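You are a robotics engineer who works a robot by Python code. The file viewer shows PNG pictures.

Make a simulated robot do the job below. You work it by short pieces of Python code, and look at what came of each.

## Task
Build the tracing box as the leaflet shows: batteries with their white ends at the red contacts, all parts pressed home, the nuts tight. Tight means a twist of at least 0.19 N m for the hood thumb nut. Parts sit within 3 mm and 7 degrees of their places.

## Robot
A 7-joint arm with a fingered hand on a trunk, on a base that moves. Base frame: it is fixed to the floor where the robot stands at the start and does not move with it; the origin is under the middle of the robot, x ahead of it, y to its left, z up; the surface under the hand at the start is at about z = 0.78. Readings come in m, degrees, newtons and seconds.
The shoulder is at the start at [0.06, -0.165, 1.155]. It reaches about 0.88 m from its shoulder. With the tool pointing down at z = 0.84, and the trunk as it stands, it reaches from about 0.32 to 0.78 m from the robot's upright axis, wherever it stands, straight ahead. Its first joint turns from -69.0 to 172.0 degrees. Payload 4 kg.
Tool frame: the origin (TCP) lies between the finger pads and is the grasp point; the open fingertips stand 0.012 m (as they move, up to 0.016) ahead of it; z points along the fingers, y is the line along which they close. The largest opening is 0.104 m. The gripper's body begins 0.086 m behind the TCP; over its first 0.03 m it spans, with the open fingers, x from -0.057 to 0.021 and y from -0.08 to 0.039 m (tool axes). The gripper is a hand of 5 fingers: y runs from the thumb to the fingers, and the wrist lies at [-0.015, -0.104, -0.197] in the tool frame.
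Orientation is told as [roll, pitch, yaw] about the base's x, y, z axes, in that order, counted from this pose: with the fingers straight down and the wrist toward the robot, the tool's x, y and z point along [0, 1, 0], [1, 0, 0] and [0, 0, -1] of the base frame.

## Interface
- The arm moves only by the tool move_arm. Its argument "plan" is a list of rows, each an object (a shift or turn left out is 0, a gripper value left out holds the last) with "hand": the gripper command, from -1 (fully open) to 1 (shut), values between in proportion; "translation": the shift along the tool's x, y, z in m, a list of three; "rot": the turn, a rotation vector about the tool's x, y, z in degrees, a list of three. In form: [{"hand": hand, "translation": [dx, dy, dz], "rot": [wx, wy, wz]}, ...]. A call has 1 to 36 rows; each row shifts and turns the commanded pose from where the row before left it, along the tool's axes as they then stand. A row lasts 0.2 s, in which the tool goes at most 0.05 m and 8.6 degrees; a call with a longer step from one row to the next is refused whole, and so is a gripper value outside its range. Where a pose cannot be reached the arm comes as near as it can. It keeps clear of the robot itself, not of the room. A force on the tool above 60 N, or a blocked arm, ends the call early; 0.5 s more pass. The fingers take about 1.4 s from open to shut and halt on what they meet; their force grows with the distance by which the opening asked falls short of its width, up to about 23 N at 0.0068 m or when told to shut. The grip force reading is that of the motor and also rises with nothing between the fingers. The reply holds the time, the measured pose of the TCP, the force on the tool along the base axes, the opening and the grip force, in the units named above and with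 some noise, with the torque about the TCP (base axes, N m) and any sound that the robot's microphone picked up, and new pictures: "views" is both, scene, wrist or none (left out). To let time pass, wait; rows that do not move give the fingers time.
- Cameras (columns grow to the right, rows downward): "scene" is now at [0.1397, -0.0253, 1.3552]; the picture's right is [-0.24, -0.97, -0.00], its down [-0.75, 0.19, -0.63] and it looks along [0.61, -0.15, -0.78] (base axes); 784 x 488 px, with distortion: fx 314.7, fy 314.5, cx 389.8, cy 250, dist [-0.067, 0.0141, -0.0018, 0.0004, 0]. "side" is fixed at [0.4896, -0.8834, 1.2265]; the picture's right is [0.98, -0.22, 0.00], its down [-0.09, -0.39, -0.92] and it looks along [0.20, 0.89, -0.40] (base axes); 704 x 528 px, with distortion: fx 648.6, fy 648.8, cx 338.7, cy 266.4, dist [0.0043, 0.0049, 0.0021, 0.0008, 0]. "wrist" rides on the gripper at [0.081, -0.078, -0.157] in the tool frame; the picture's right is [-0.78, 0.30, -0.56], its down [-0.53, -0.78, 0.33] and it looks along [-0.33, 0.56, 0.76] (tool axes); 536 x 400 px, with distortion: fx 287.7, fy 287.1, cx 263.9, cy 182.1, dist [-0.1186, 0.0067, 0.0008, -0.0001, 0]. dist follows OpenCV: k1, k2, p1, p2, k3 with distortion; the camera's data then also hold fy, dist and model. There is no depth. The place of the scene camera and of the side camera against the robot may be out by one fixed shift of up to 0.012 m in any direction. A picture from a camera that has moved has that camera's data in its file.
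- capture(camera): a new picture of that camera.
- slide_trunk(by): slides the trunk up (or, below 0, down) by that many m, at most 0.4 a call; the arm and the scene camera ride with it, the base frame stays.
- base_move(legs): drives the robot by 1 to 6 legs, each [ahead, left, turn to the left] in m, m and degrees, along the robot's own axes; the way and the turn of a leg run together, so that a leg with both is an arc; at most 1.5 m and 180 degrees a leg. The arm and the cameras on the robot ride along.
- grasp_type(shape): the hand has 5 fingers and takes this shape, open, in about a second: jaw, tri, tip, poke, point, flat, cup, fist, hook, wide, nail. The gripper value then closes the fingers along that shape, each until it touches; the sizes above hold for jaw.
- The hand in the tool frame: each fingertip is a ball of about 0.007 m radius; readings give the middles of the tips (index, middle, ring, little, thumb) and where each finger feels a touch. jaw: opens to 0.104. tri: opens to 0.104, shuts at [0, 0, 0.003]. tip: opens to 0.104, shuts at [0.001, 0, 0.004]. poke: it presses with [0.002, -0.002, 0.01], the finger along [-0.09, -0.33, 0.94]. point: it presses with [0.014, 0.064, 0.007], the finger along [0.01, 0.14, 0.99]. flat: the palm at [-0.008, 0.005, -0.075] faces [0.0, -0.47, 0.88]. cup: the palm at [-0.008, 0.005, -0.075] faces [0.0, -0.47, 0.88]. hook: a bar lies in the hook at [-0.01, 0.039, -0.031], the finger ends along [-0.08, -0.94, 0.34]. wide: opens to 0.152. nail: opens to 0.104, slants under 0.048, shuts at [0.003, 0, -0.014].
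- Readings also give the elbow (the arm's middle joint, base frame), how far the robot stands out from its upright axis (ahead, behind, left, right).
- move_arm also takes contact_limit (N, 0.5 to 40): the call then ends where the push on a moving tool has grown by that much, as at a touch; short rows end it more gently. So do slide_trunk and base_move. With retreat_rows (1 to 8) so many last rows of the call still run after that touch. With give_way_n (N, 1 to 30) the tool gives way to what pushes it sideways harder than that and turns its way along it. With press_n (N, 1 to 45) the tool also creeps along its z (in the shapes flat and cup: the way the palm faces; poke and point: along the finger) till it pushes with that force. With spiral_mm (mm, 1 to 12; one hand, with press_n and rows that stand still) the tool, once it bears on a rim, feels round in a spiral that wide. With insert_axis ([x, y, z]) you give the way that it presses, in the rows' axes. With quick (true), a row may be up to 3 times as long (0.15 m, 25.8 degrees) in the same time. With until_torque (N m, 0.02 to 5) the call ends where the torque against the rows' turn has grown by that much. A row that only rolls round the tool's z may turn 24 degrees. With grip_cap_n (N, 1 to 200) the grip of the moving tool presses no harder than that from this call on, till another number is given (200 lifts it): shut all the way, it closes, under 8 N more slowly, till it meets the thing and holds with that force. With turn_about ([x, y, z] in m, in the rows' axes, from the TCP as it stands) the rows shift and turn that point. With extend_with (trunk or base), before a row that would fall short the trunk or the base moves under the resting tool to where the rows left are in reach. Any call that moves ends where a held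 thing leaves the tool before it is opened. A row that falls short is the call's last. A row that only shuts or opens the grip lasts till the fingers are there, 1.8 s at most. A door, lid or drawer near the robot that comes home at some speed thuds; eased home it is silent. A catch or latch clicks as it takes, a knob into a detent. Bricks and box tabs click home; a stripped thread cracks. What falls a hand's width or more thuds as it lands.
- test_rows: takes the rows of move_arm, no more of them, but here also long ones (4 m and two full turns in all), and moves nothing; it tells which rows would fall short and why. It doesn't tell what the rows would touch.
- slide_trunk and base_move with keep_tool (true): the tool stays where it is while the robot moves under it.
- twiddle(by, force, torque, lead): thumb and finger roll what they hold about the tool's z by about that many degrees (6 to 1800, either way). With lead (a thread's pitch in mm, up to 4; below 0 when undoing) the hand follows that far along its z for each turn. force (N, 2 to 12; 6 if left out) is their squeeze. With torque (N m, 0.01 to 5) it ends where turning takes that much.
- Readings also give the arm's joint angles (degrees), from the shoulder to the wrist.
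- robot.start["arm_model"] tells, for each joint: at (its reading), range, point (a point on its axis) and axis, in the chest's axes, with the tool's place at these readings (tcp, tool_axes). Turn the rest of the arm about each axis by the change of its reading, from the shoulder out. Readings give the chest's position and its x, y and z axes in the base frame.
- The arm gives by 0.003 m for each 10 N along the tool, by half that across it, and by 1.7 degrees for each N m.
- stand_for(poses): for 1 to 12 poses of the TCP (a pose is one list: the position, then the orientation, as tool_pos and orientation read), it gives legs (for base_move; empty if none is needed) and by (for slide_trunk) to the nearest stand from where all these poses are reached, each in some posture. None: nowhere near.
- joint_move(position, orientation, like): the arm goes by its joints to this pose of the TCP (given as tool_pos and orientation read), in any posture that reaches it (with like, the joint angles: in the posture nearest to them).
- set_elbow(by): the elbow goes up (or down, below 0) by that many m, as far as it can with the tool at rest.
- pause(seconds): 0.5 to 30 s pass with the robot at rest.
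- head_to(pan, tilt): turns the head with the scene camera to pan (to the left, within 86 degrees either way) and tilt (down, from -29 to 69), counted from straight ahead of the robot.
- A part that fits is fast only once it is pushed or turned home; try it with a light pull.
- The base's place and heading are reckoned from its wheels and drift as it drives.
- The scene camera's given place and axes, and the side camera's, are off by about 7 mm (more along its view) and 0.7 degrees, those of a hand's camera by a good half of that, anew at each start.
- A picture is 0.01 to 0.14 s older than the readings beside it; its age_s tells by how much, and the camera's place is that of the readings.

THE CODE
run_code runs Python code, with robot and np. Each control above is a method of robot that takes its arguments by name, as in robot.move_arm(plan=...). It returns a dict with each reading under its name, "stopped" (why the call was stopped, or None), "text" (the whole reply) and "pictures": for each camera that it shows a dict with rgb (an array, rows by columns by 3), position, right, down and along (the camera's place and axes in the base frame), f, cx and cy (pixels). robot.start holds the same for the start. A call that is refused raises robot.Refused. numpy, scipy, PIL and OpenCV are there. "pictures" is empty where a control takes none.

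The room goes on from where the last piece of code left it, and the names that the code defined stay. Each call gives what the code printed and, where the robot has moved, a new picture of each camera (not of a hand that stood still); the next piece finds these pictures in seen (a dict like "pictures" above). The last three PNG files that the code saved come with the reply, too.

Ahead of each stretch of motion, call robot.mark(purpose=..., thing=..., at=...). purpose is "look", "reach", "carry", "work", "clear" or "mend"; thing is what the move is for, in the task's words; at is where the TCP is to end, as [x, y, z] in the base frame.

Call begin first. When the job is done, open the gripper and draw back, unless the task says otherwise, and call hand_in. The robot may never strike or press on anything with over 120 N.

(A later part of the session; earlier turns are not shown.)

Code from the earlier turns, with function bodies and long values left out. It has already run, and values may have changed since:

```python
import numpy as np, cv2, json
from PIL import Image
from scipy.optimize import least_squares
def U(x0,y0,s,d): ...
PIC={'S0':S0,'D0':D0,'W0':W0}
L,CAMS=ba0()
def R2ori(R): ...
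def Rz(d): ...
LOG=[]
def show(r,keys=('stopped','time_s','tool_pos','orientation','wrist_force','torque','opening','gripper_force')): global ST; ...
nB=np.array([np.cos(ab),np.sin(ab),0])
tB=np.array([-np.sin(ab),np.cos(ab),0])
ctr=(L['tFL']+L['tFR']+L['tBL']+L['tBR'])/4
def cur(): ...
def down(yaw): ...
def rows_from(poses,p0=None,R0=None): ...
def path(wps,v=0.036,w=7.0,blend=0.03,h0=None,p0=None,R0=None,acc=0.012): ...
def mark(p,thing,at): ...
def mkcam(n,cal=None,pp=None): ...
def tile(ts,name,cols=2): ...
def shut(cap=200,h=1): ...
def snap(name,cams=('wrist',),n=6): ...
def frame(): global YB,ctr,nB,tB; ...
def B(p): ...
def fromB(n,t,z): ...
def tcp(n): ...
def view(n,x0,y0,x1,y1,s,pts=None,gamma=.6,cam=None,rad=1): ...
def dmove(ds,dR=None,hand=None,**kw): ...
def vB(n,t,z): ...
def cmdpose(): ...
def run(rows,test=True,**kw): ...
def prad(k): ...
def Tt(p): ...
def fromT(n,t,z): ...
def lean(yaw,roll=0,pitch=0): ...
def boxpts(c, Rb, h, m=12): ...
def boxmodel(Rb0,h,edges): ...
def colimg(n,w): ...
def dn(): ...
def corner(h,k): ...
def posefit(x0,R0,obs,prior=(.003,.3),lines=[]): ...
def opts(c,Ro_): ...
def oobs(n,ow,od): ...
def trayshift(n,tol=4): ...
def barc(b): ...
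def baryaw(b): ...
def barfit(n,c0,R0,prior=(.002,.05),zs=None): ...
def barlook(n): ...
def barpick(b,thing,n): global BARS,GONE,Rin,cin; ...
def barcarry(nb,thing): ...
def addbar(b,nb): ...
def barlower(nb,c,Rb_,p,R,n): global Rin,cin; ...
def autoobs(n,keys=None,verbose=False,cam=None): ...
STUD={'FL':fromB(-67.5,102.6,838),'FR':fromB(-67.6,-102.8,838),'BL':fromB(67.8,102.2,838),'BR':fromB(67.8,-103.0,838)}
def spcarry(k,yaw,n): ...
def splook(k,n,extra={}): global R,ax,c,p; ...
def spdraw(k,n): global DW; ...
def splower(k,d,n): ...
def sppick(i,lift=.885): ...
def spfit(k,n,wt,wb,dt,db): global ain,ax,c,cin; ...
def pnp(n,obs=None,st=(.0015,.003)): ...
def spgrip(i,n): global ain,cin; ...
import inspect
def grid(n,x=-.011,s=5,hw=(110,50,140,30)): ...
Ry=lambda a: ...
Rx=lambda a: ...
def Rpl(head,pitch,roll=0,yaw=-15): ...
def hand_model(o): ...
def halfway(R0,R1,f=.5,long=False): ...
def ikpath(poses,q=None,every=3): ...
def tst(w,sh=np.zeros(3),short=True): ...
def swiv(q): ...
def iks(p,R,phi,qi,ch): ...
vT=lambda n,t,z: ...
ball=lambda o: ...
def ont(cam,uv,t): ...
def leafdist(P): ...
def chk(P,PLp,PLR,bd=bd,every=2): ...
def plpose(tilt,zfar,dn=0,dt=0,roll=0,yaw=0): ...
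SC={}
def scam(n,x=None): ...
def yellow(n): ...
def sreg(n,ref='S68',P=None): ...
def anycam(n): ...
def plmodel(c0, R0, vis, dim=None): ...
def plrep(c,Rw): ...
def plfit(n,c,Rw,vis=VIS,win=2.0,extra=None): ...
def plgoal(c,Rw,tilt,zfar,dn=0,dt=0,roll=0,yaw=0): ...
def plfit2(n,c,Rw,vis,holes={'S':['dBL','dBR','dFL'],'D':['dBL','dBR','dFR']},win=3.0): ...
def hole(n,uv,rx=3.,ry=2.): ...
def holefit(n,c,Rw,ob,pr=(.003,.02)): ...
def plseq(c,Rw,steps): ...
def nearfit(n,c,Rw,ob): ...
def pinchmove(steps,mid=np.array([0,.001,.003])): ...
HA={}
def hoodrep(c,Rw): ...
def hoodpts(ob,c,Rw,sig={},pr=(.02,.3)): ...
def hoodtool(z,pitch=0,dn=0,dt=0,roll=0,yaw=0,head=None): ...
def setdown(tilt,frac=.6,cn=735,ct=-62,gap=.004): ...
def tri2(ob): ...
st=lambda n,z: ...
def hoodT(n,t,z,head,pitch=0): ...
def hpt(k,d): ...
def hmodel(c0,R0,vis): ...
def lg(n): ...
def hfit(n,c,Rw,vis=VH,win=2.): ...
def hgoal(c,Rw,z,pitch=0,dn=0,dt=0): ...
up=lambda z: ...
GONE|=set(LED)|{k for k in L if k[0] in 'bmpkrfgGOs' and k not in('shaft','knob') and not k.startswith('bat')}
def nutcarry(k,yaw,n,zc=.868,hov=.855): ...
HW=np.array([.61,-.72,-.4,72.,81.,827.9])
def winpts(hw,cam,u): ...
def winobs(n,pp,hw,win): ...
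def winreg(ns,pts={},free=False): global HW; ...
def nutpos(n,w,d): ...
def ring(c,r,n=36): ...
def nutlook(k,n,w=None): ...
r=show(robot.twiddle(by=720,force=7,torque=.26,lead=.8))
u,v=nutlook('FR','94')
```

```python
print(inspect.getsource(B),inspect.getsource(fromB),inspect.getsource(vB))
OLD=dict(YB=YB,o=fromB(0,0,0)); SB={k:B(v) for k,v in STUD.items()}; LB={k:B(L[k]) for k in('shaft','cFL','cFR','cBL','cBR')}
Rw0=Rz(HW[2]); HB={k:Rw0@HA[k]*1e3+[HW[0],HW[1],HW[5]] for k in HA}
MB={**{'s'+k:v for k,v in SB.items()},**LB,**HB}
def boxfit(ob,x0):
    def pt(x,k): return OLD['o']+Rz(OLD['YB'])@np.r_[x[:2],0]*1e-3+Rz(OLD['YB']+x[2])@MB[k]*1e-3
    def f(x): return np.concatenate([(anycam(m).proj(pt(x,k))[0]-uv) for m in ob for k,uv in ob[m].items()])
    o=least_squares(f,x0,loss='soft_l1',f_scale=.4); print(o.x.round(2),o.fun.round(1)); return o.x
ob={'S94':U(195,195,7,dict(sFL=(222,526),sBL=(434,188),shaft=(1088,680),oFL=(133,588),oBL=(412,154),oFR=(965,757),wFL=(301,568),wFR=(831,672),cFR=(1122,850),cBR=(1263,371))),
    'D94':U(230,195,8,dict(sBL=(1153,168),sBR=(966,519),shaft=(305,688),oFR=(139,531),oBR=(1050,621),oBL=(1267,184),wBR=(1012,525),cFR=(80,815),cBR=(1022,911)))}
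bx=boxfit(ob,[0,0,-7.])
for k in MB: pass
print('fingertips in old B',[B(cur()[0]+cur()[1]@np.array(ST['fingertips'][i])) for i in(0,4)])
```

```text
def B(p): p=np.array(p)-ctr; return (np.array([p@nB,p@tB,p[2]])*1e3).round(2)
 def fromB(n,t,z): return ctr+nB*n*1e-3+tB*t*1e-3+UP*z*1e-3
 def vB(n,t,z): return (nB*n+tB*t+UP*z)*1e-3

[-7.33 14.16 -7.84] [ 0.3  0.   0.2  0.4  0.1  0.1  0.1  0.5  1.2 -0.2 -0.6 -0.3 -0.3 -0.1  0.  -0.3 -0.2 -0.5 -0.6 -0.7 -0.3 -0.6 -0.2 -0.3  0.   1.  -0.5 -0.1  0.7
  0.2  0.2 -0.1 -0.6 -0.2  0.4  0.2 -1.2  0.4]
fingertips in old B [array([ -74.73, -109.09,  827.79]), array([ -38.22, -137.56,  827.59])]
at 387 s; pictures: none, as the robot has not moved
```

```python
def setbox(x):
    global YB,ctr,nB,tB,OLD
    ctr=OLD['o']+Rz(OLD['YB'])@np.r_[x[:2],0]*1e-3; YB=OLD['YB']+x[2]; nB=Rz(YB)[:,0]; tB=Rz(YB)[:,1]
    for k in STUD: STUD[k]=fromB(*SB[k])
    for k in LB: L[k]=fromB(*LB[k])
    OLD=dict(YB=YB,o=fromB(0,0,0))
setbox(bx); print(YB,{k:Tt(v) for k,v in STUD.items()},Tt(L['shaft']))
GONE|={k for k in L}
pc,Rc,_=cmdpose(); p,R=cur(); print(B(pc),B(p),R2ori(Rc))
mark('mend','thumb nut',np.r_[STUD['FR'][:2],.841])
R1=down(R2ori(Rc)[2]-360+20); tg=np.r_[STUD['FR'][:2],.860]
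P=path([(pc+vB(2,-3,12),Rc),(np.r_[(pc+vB(0,0,0))[:2],.858],Rc),(tg,R1)],p0=pc,R0=Rc,v=.02,acc=.008,blend=.012)
rows=rows_from(P,pc,Rc); rest=(R2ori(R1)[2]+28)%360-360; print(len(rows),rest)
prof=np.array([.35,.7]+[1]*8+[.7,.35]); rows+=[{'rot':[0,0,float(rest*a/prof.sum())]} for a in prof]
run(rows+[{'translation':[0,0,0]}])
u,v=nutlook('FR','95')
```

```text
-25.056727571914614 {'FL': array([528.41, 463.35, 838.  ]), 'FR': array([513.78, 258.47, 838.  ]), 'BL': array([663.35, 453.38, 838.  ]), 'BR': array([648.83, 248.69, 838.  ])} [528.78 214.31 807.52]
[ -30.77 -140.97  831.83] [ -31.27 -141.76  831.3 ] [  1.4414  -0.4847 125.1115]
7 -186.88845791858148
stopped=None | time_s=390.9 | tool_pos=[0.572, 0.0574, 0.8594] | orientation=[-0.3, 0.2, -27.9] | wrist_force=[-0.5, -1.0, -0.4] | torque=[0.0, 0.0, -0.02] | opening=0.0323 | gripper_force=0.0
    joints allow a turn about the tool's z of : [250.0, -90.0]
    B [ -67.95 -102.72  859.4 ] q [100.4, 13.2, -117.2, 115.4, -119.4, 88.4, -45.0] elbow [0.5008, -0.1936, 1.2023]
W95 n [23 22 19 24] res [0.0, -0.03, 0.01, 0.0] pp [ 0.4 -0.9 -0.3  0.4  1.   1.5] []
tcp [ -67.26 -103.37  859.07]
at 391 s; pictures: scene, wrist, side, b1.png
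```

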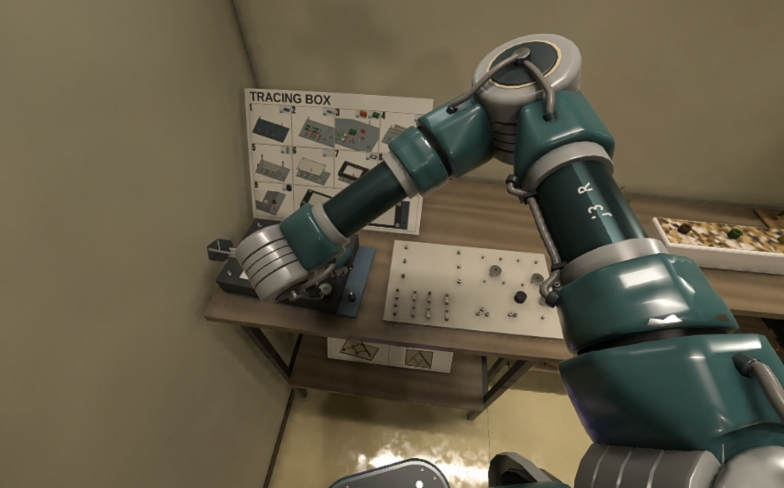

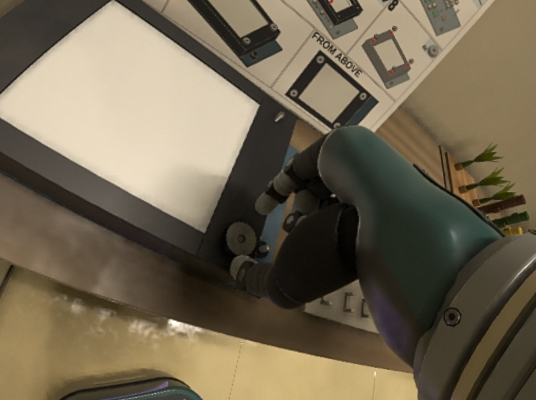

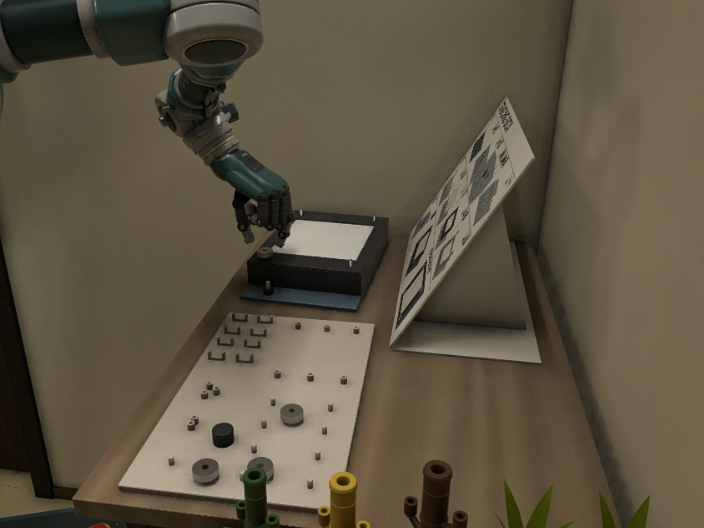

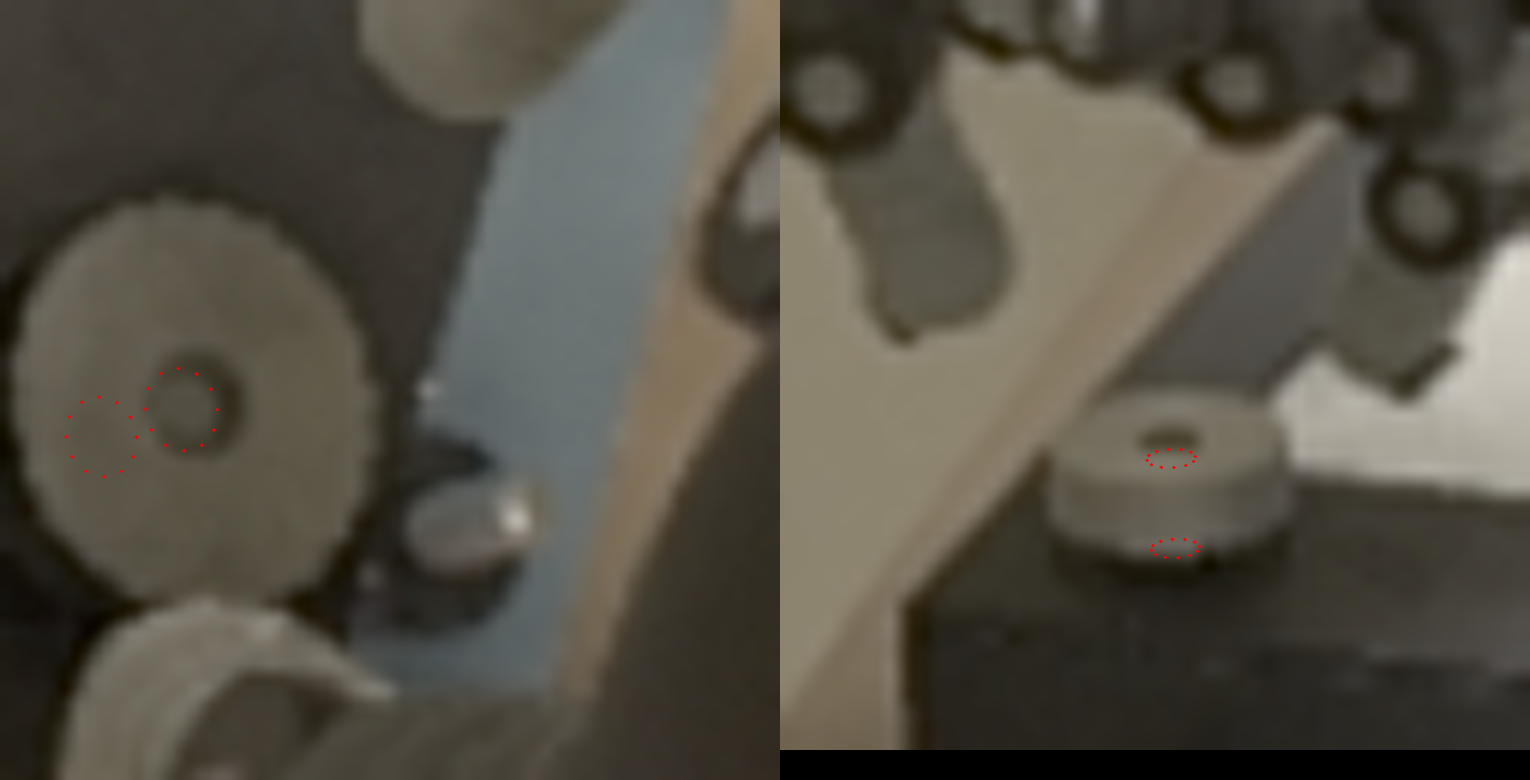

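```python
p,R=cur()
mark('reach','thumb nut',np.r_[p[:2],.8408])
d=Rz(YB)@np.array([-.3,.6,0])*1e-3
dmove([d+[0,0,-.006],[0,0,-.006],[0,0,-.0045],[0,0,-.002]],contact_limit=3)
snap('96',('wrist','side')); winreg(['W96']); print(B(tcp('W96')[0]))
u,v=mkcam('D96').proj(STUD['FR'])[0].astype(int)
PW=np.vstack([ring(STUD['FR']+[0,0,.002],.012,24)])
tile([view('W96',200,170,320,290,6,pts=PW),view('D96',u-35,v-35,u+35,v+25,11,pts=PW)],'b1.png')
```

```text
stopped=None | time_s=392.2 | tool_pos=[0.5723, 0.0559, 0.8411] | orientation=[-0.2, 0.2, -28.0] | wrist_force=[0.0, 0.3, 0.6] | torque=[-0.02, -0.01, -0.01] | opening=0.0323 | gripper_force=0.0
    joints allow a turn about the tool's z of : [250.0, -90.0]
    B [ -67.04 -103.95  841.1 ] tips [-0.0005, 0.0246, 0.0041] [0.0004, -0.0249, 0.0035]
W96 n [19 21 13 24] res [-0.0, -0.0, -0.0, 0.05] pp [-0.3  0.8 -0.5  0.6  2.2  0.4] []
[ -67.63 -103.36  840.65]
at 392 s; pictures: scene, wrist, side, b1.png
```

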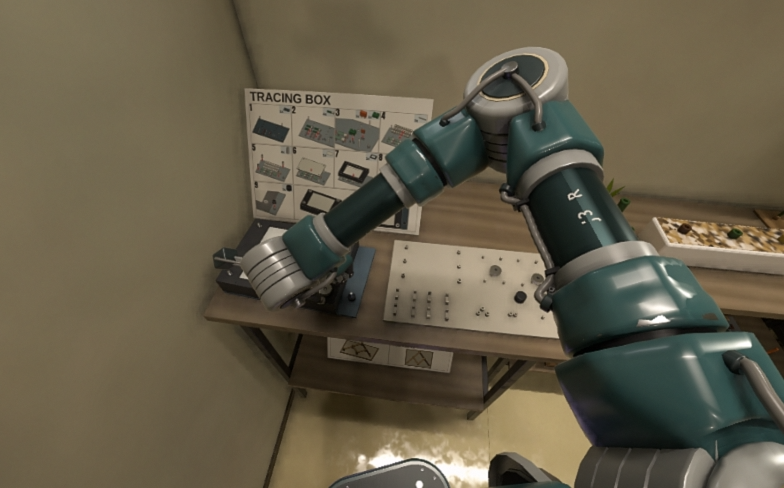

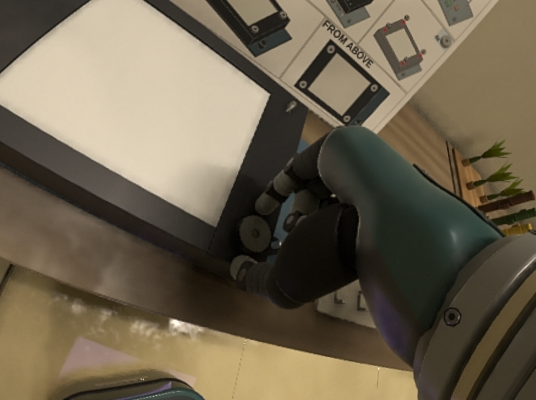

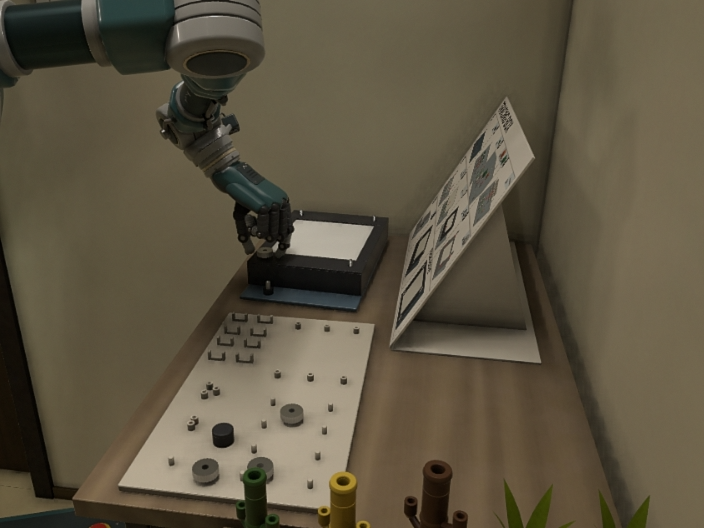

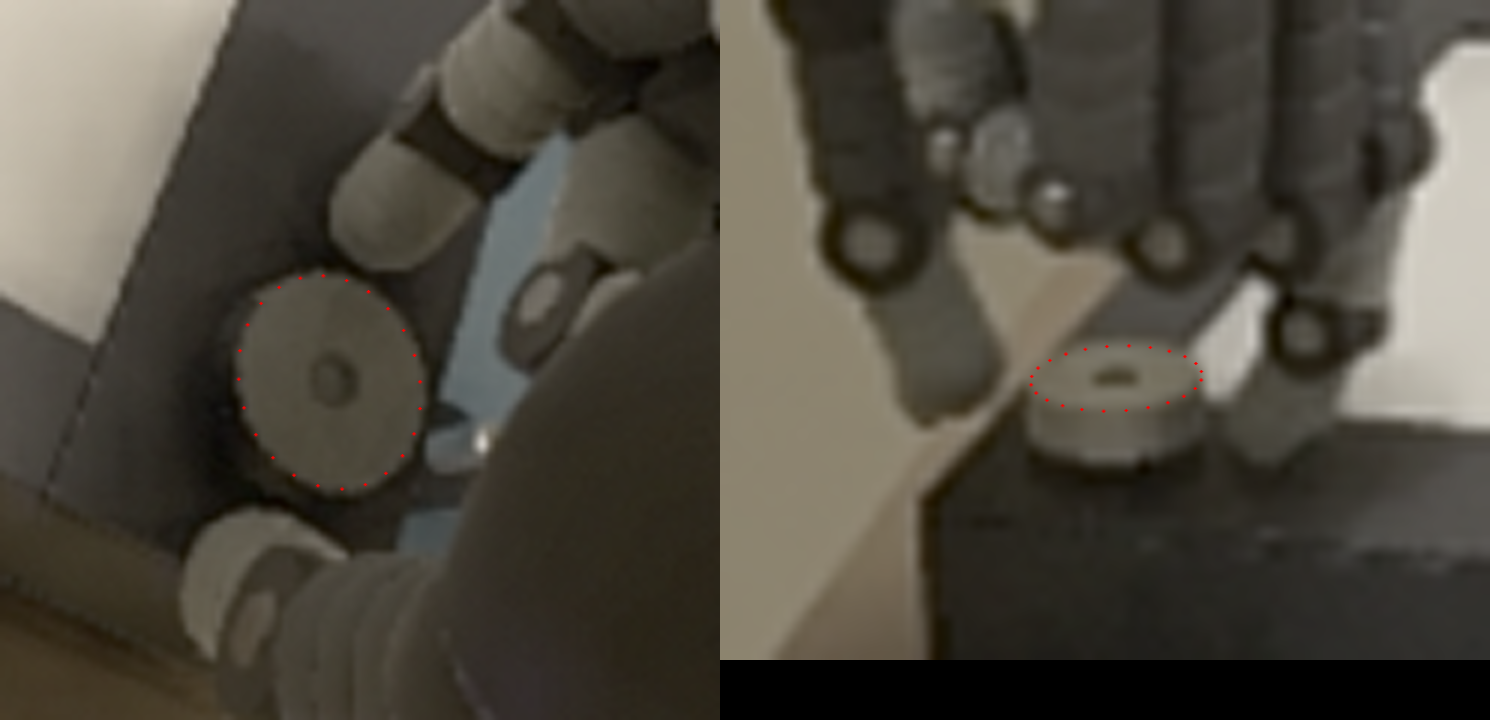

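```python
mark('work','thumb nut',cur()[0])
r=shut(18); print(r['text'])
snap('97',('wrist','side'))
tile([view('W97',200,170,320,290,6,pts=PW,cam=mkcam('W96')),view('D97',u-35,v-35,u+35,v+25,11,pts=PW)],'b1.png')
```

```text
stopped=None | time_s=393.7 | tool_pos=[0.5728, 0.0558, 0.8413] | orientation=[-0.1, 0.1, -28.1] | wrist_force=[1.8, 0.0, 0.1] | torque=[0.02, -0.04, 0.03] | opening=0.0174 | gripper_force=18.2
    mean force : [0.57, -0.03, 0.26]
    touch : [[0.0003, 0.0116, 0.0037], None, None, None, [-0.0004, -0.0131, 0.0031]]
    joints allow a turn about the tool's z of : [250.0, -90.0]
   tips [-0.0009, 0.016, 0.0041] [-0.0001, -0.0181, 0.0033]
time_s: 393.7
tool_pos: [0.5728, 0.0558, 0.8413]
orientation: [-0.1, 0.1, -28.1]
wrist_force: [1.8, 0.0, 0.1]
mean force: [0.57, -0.03, 0.26]
torque: [0.02, -0.04, 0.03]
opening: 0.0174
gripper_force: 18.2
shape: tip
fingertips: [[-0.0009, 0.016, 0.0041], [-0.0083, -0.0039, -0.0533], [-0.0253, -0.0065, -0.0601], [-0.0365, -0.0065, -0.0656], [-0.0001, -0.0181, 0.0033]]
touch: [[0.0003, 0.0116, 0.0037], -, -, -, [-0.0004, -0.0131, 0.0031]]
joint angles: [98.4, 12.4, -118.8, 114.3, -121.5, 87.7, -43.9]
elbow: [0.5034, -0.1882, 1.1892]
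joints allow a turn about the tool's z of: [250.0, -90.0]
trunk travel left (down, up): [-0.648, 0.262]
robot x, y, heading: [0.1095, 0.0341, 0.0]
stands out: [0.506, 0.24, 0.24, 0.293]
chest position: [0.1127, 0.0331, 1.1501]
chest axes: [[1.0, -0.0014, -0.0029], [0.0014, 1.0, 0.0013], [0.0029, -0.0013, 1.0]]
head pan, tilt: [-14.1, 50.8]
at 394 s; pictures: scene, wrist, side, b1.png
```

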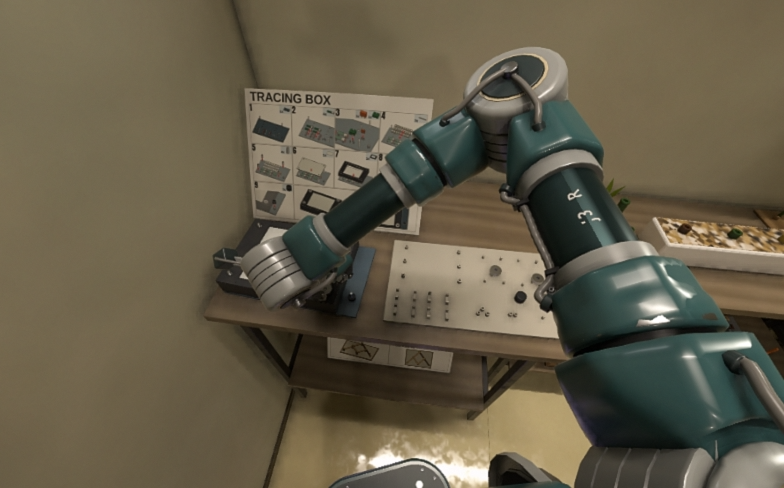

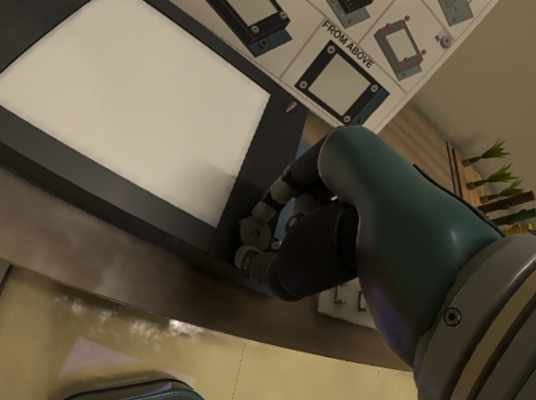

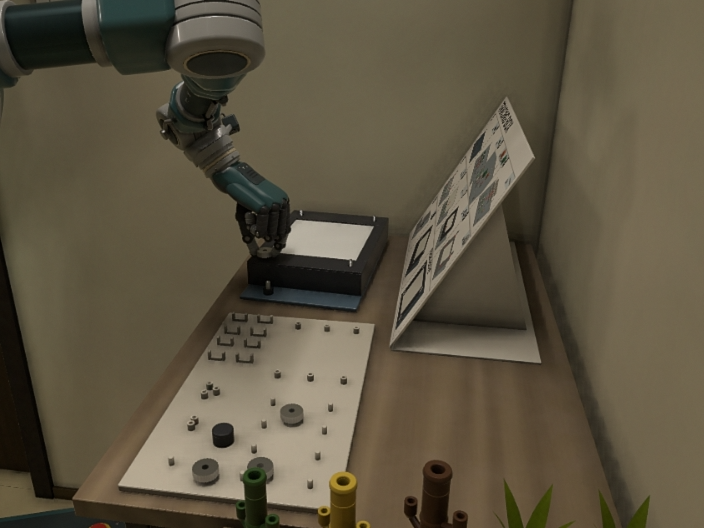

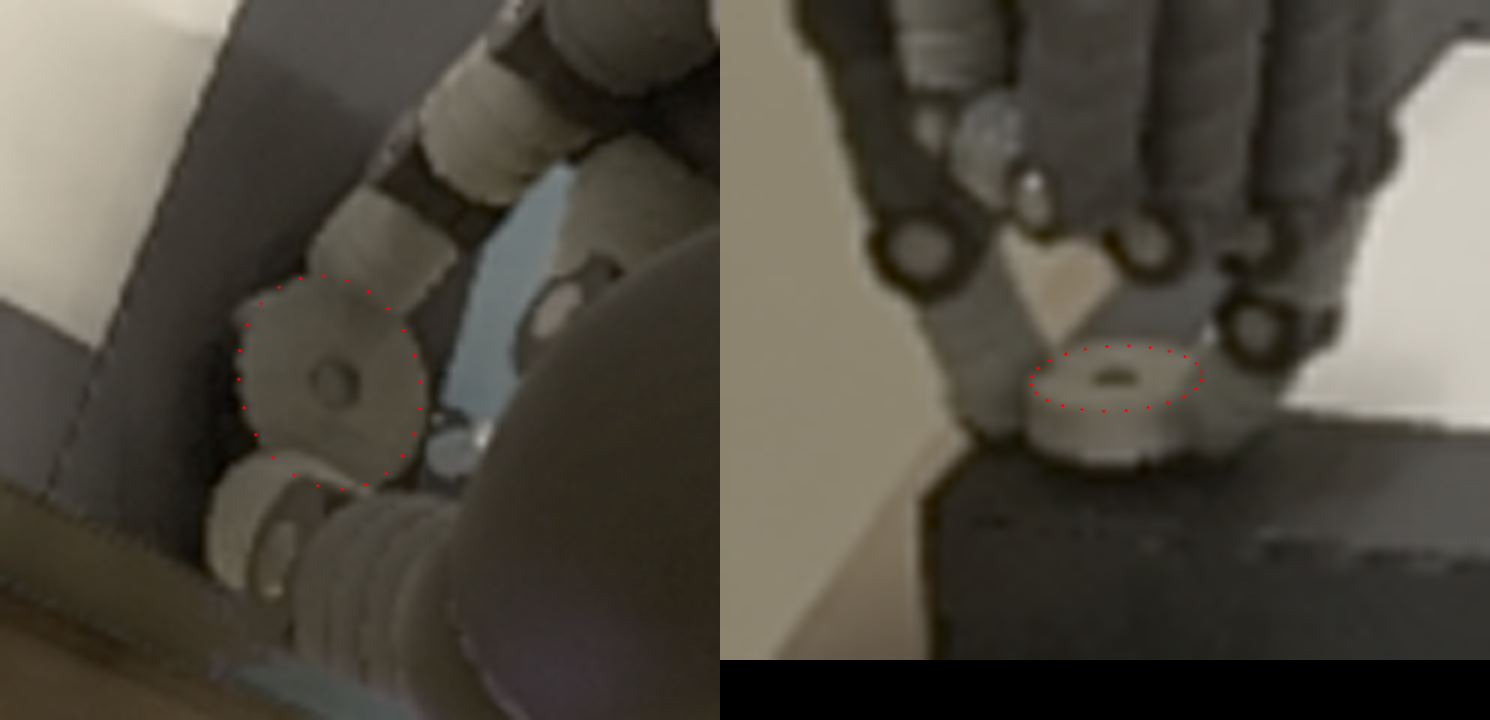

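```python
def twist(n,step,tq,still=0):
    rows=[{'rot':[0,0,step]} for _ in range(n)]+[{'translation':[0,0,0]} for _ in range(still)]
    r=show(robot.move_arm(plan=rows,until_torque=tq)); print('   tips',r['fingertips'][0],r['fingertips'][4]); return r
r=twist(7,2.5,.24)
snap('98',('wrist','side'))
tile([view('W98',200,170,320,290,6),view('D98',u-35,v-35,u+35,v+25,11,pts=PW)],'b1.png')
```

```text
stopped=None | time_s=395.4 | tool_pos=[0.5728, 0.0578, 0.8415] | orientation=[0.2, 0.2, -45.7] | wrist_force=[0.1, -0.9, -0.3] | torque=[-0.01, -0.06, 0.03] | opening=0.0165 | gripper_force=18.0
    touch : [[0.0009, 0.012, 0.0033], None, None, None, [-0.002, -0.0133, 0.003]]
    joints allow a turn about the tool's z of : [240.0, -110.0]
   tips [0.0008, 0.0159, 0.0043] [-0.0022, -0.0178, 0.0026]
at 395 s; pictures: scene, wrist, side, b1.png
```

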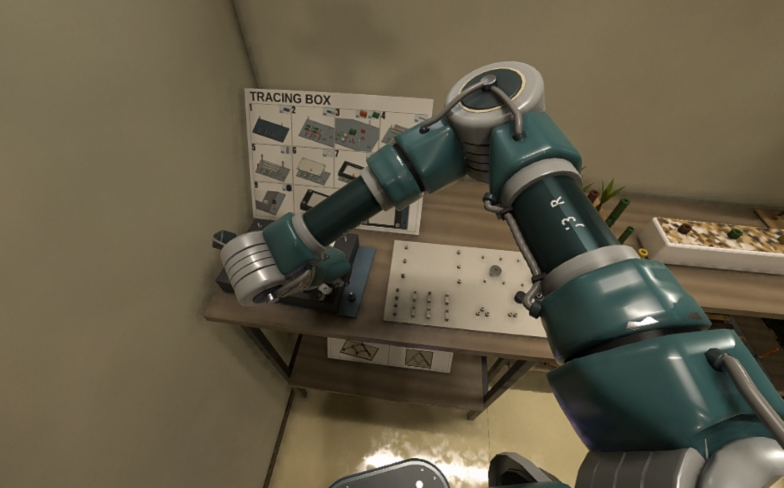

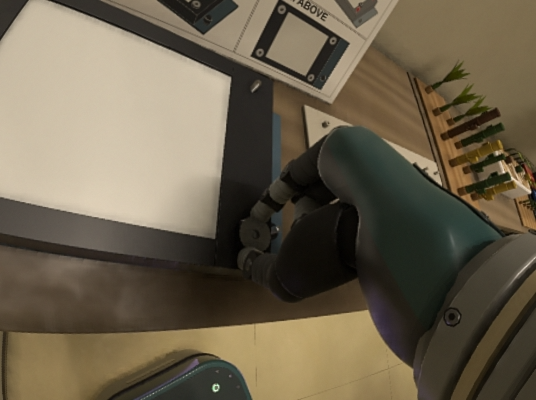

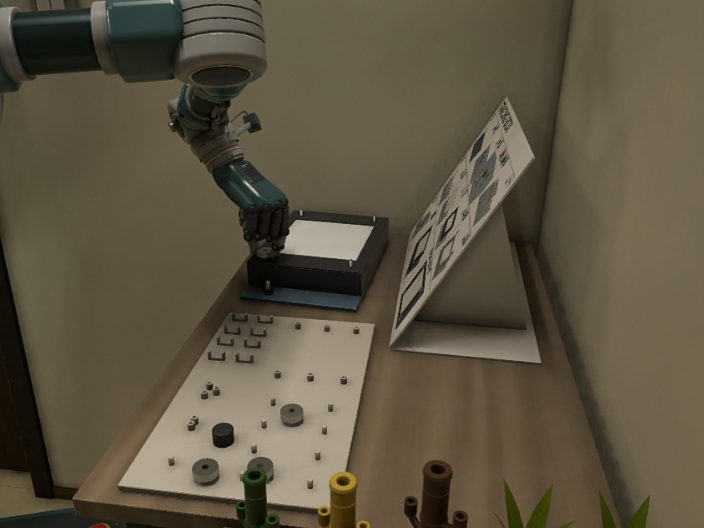

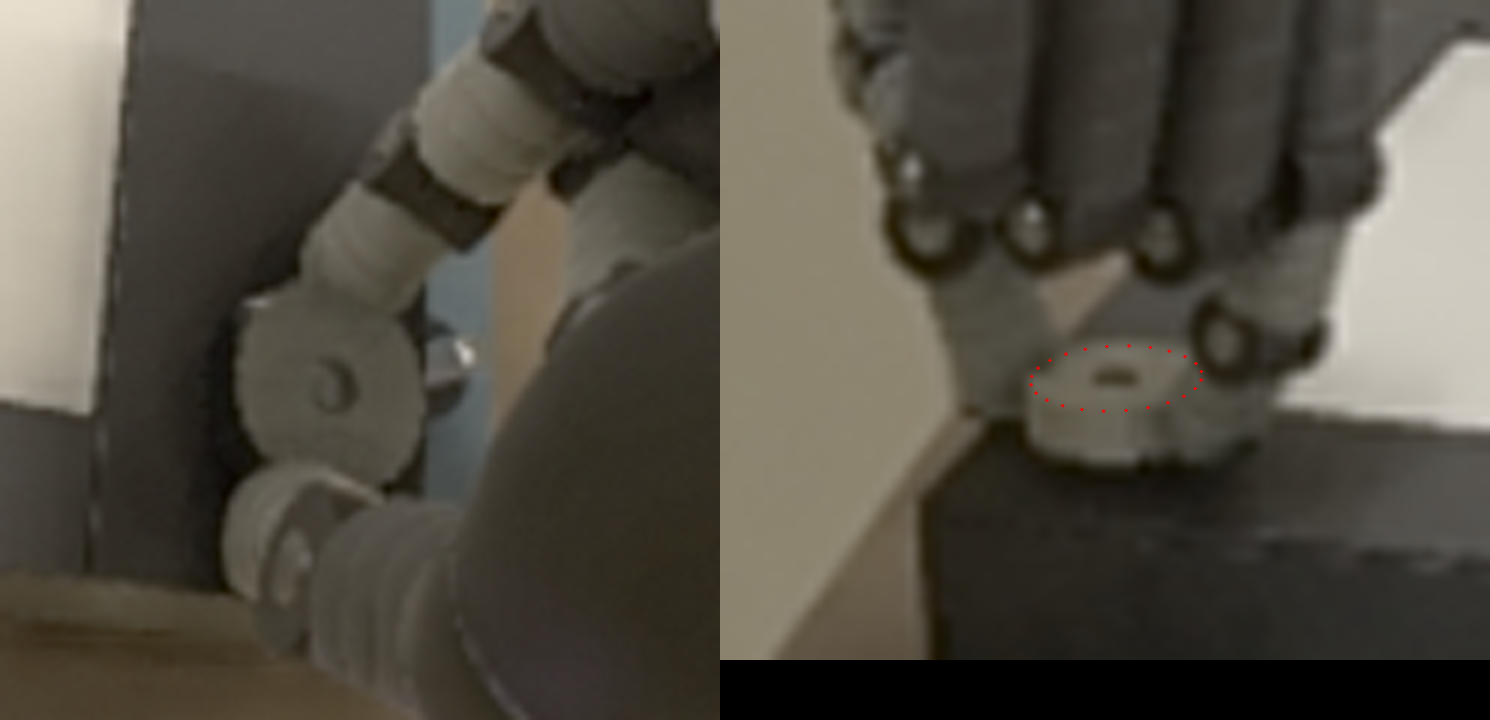

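```python
c=robot.capture(camera='wrist'); print(c.keys()); print(c['text'])
t=robot.test_rows(plan=[{'rot':[0,0,1]}]); print(t.keys())
T=np.array([l['torque'] for l in LOG if 'torque' in l and abs(l.get('gripper_force',0))<.5 and np.linalg.norm(l['wrist_force'])<1.5]); print(len(T),T.mean(0),T.std(0)); print(T[-15:,2])
```

```text
dict_keys(['stopped', 'text', 'taken', 'pictures'])
taken
dict_keys(['stopped', 'text', 'every row is in reach', 'fingertips at the last pose, as now bent (base frame)', 'pictures'])
41 [-0.0095 -0.0027 -0.0056] [0.0237 0.0223 0.0189]
[-0.02  0.03  0.    0.    0.02  0.   -0.04  0.03 -0.01 -0.03  0.01  0.01  0.02 -0.02 -0.01]
at 395 s; pictures: scene, wrist, side
```

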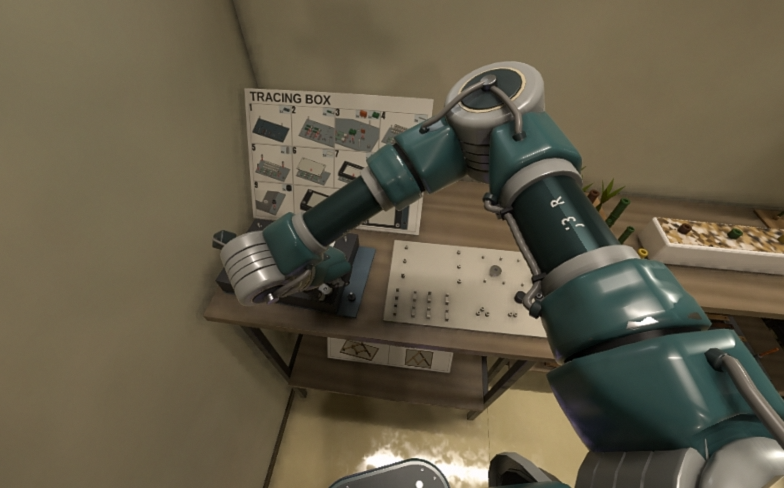

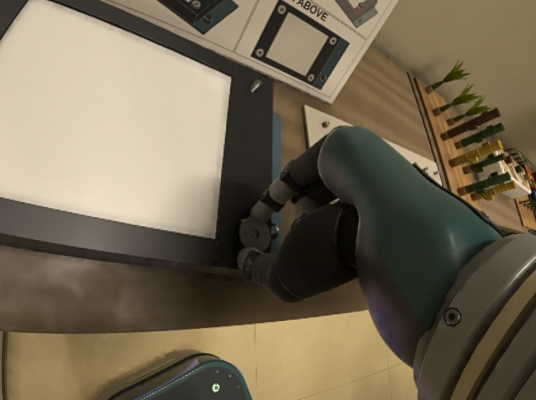

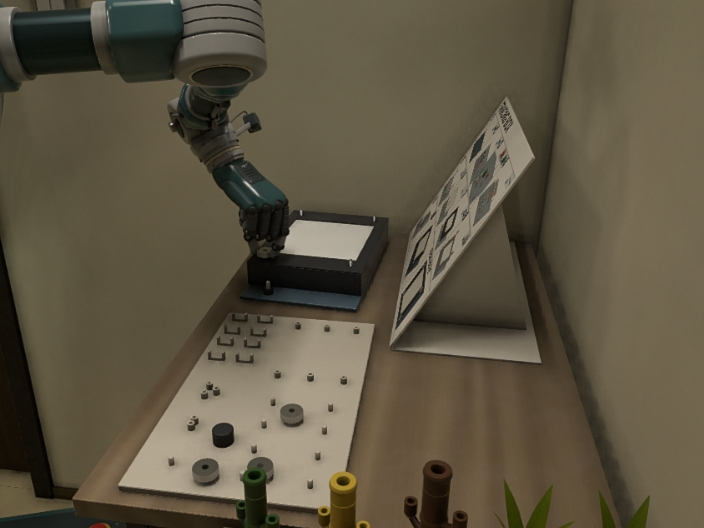

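```python
r=twist(6,2.5,.2,still=0)
snap('99',('wrist','side'))
tile([view('W99',200,170,320,290,6),view('D99',u-35,v-35,u+35,v+25,11,pts=PW)],'b1.png')
```

```text
stopped=None | time_s=397.2 | tool_pos=[0.5724, 0.0576, 0.8413] | orientation=[0.2, -0.1, -60.5] | wrist_force=[1.3, -1.6, 0.6] | torque=[-0.05, -0.01, 0.13] | opening=0.0165 | gripper_force=18.0
    touch : [[0.0017, 0.0119, 0.0035], None, None, None, [0.0006, -0.0126, 0.003]]
    joints allow a turn about the tool's z of : [220.0, -120.0]
   tips [0.0008, 0.0159, 0.0043] [0.0004, -0.0177, 0.0032]
at 397 s; pictures: scene, wrist, side, b1.png
```

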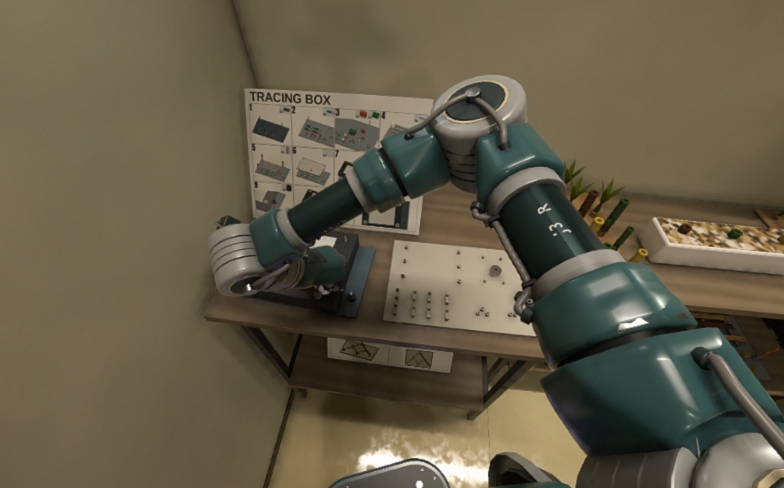

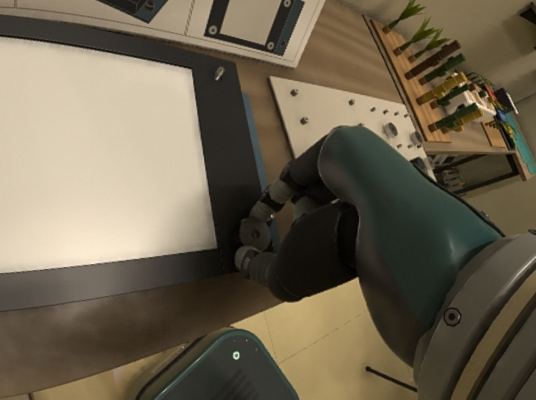

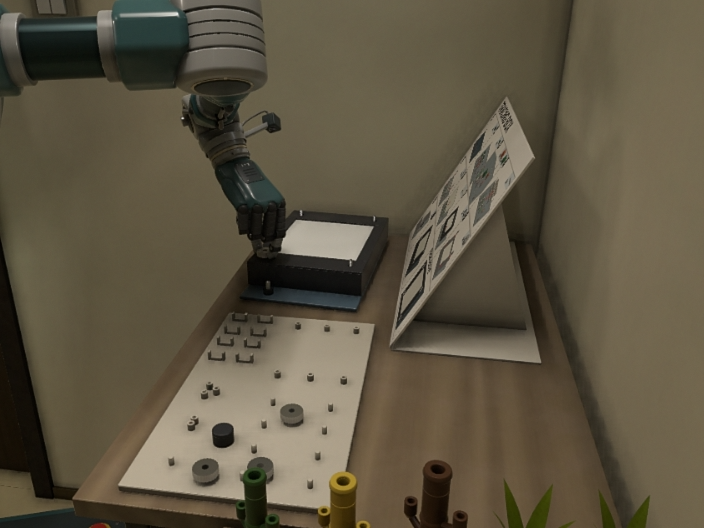

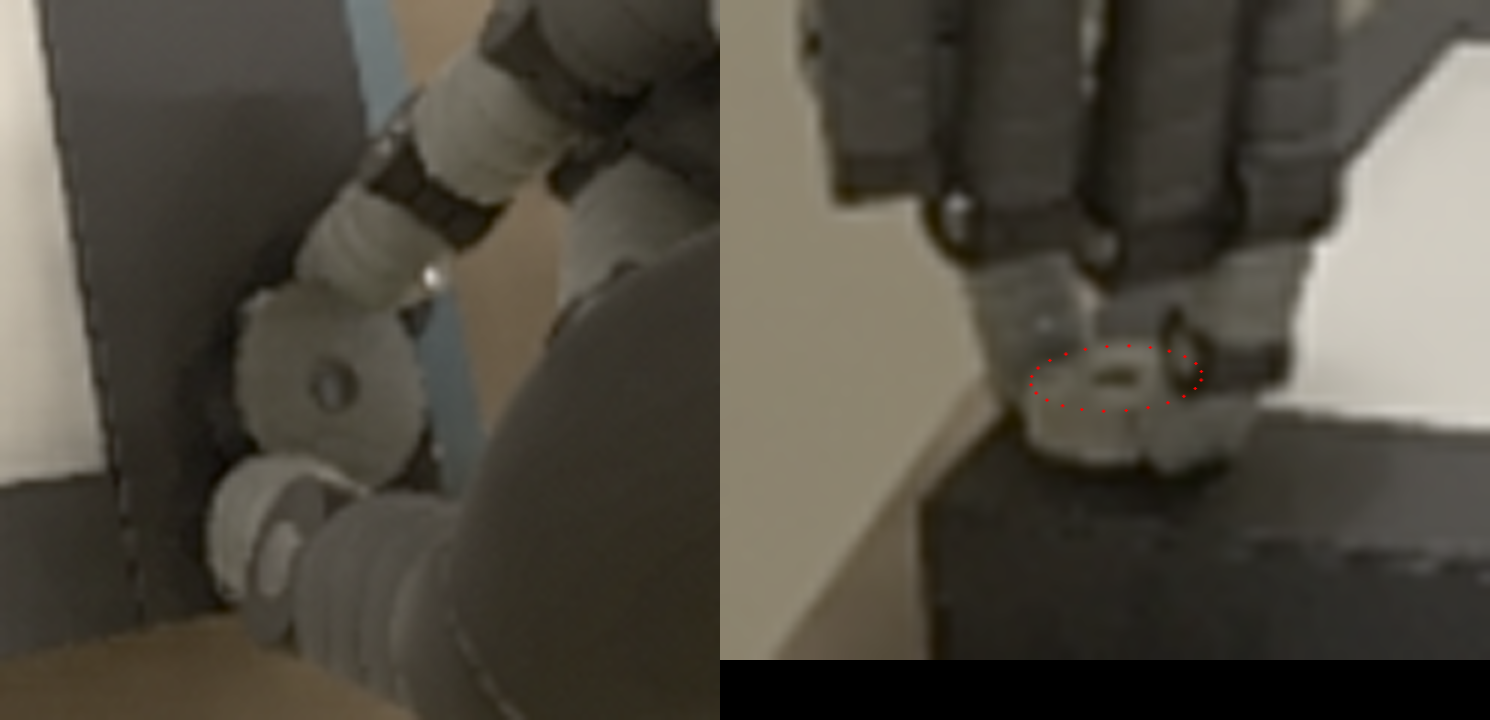

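```python
r=twist(9,2.,.11); print(r['text'])
snap('100',('wrist','side'))
tile([view('W100',200,170,320,290,6),view('D100',u-35,v-35,u+35,v+25,11,pts=PW)],'b1.png')
```

```text
stopped=None | time_s=399.4 | tool_pos=[0.5719, 0.0571, 0.8407] | orientation=[-0.1, 0.0, -78.3] | wrist_force=[-0.3, -1.8, 2.2] | torque=[-0.05, -0.01, 0.12] | opening=0.0159 | gripper_force=17.7
    touch : [[0.0013, 0.0119, 0.0039], None, None, None, [0.001, -0.013, 0.0032]]
    joints allow a turn about the tool's z of : [200.0, -140.0]
   tips [0.0008, 0.0159, 0.0043] [0.0007, -0.0169, 0.0024]
time_s: 399.4
tool_pos: [0.5719, 0.0571, 0.8407]
orientation: [-0.1, 0.0, -78.3]
wrist_force: [-0.3, -1.8, 2.2]
torque: [-0.05, -0.01, 0.12]
opening: 0.0159
gripper_force: 17.7
shape: tip
fingertips: [[0.0008, 0.0159, 0.0043], [-0.0076, -0.0019, -0.0588], [-0.0261, -0.0049, -0.0664], [-0.037, -0.0056, -0.0705], [0.0007, -0.0169, 0.0024]]
touch: [[0.0013, 0.0119, 0.0039], -, -, -, [0.001, -0.013, 0.0032]]
joint angles: [91.2, 4.3, -112.7, 93.8, -98.0, 103.6, -11.8]
elbow: [0.5118, -0.1379, 1.1661]
joints allow a turn about the tool's z of: [200.0, -140.0]
trunk travel left (down, up): [-0.648, 0.262]
robot x, y, heading: [0.1095, 0.0341, 0.0]
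stands out: [0.494, 0.24, 0.24, 0.24]
chest position: [0.1122, 0.0342, 1.1623]
chest axes: [[1.0, -0.0015, -0.0026], [0.0015, 1.0, 0.0011], [0.0026, -0.0011, 1.0]]
head pan, tilt: [-14.1, 50.7]
at 399 s; pictures: scene, wrist, side, b1.png
```

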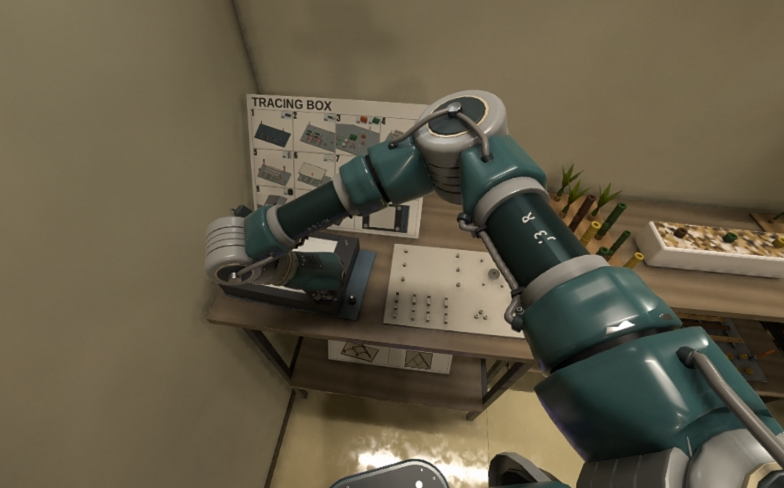

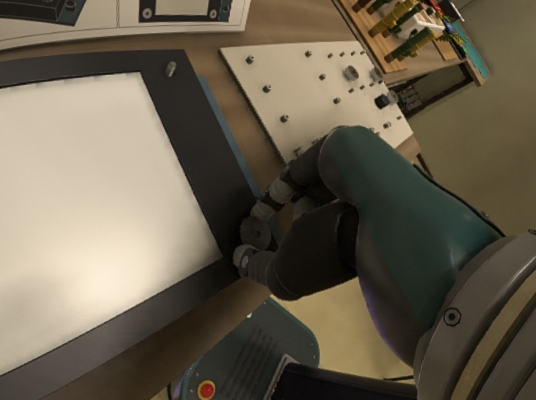

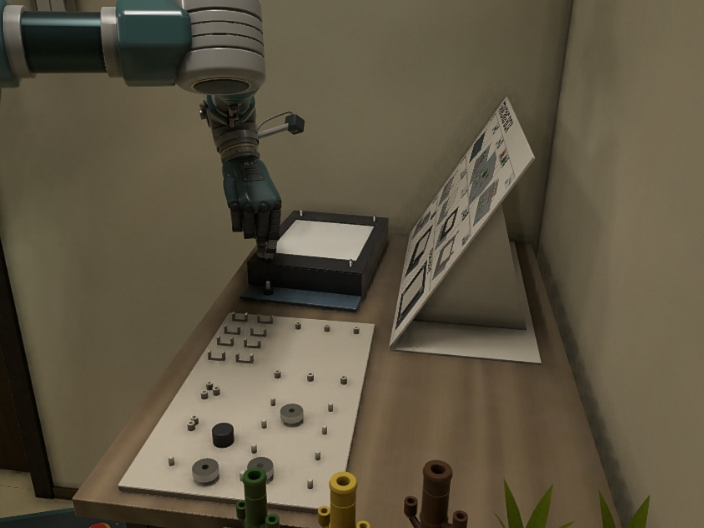

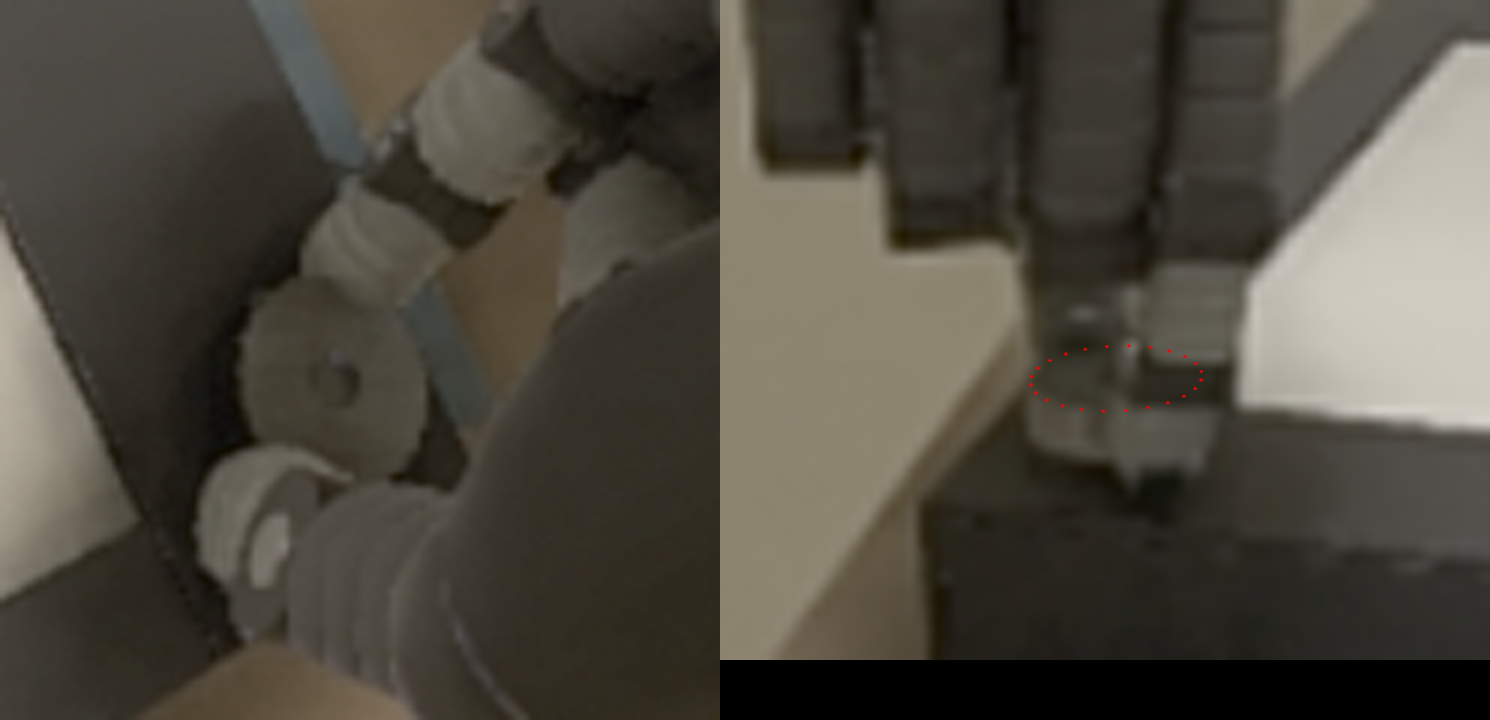

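```python
for i in range(3):
    r=robot.pause(seconds=.5); ST=r; LOG.append({k:v for k,v in r.items() if k!='pictures'}); print(r['torque'],r.get('mean force'),r['wrist_force'],r['gripper_force'],r['touch'][0],r['touch'][4])
print(r['text'][:400])
a=PIC['D96']['f32'][200:315,230:400]; b=PIC['D100']['f32'][200:315,230:400]
d=np.clip(128+(b-a)*4,0,255).astype(np.uint8)
Image.fromarray(cv2.resize(d,None,fx=6,fy=6,interpolation=cv2.INTER_NEAREST)).save('b1.png')
def cview(n,x0,y0,x1,y1,s,lo,hi):
    g=PIC[n]['f32'][y0:y1,x0:x1].mean(2); g=np.clip((g-lo)/(hi-lo),0,1)*255
    return np.repeat(cv2.resize(g.astype(np.uint8),None,fx=s,fy=s,interpolation=cv2.INTER_LANCZOS4)[:,:,None],3,2)
tile([cview('W'+n,232,210,280,258,12,15,90) for n in('97','98','99','100')],'b2.png',2)
```

```text
[-0.03, 0.01, 0.13] [-0.37, -1.78, 1.26] [-0.5, -2.1, 0.9] 17.9 [0.0011, 0.0114, 0.0038] [0.0007, -0.0128, 0.003]
[-0.04, -0.02, 0.13] [-0.66, -2.26, 0.55] [-0.7, -1.7, 0.4] 17.9 [0.0009, 0.0121, 0.0045] [0.0018, -0.0137, 0.0034]
[-0.01, 0.01, 0.1] [-1.38, -1.54, 1.06] [-2.3, -1.6, 0.8] 18.4 [0.0003, 0.0115, 0.0042] [0.0011, -0.0132, 0.0024]
time_s: 400.9
tool_pos: [0.5718, 0.057, 0.8408]
orientation: [-0.1, 0.1, -78.3]
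wrist_force: [-2.3, -1.6, 0.8]
mean force: [-1.38, -1.54, 1.06]
torque: [-0.01, 0.01, 0.1]
opening: 0.016
gripper_force: 18.4
shape: tip
fingertips: [[0.0008, 0.0159, 0.0043], [-0.0076, -0.0019, -0.0588], [-0.0261, -0.0049, -0.0664], [-0.037, -0.0056, -0.0705], [0.002, -0.0188, 0.0035]]
touch: [[0.0003, 0.0115, 0.0042]
at 401 s; pictures: scene, wrist, side, b1.png, b2.png
```

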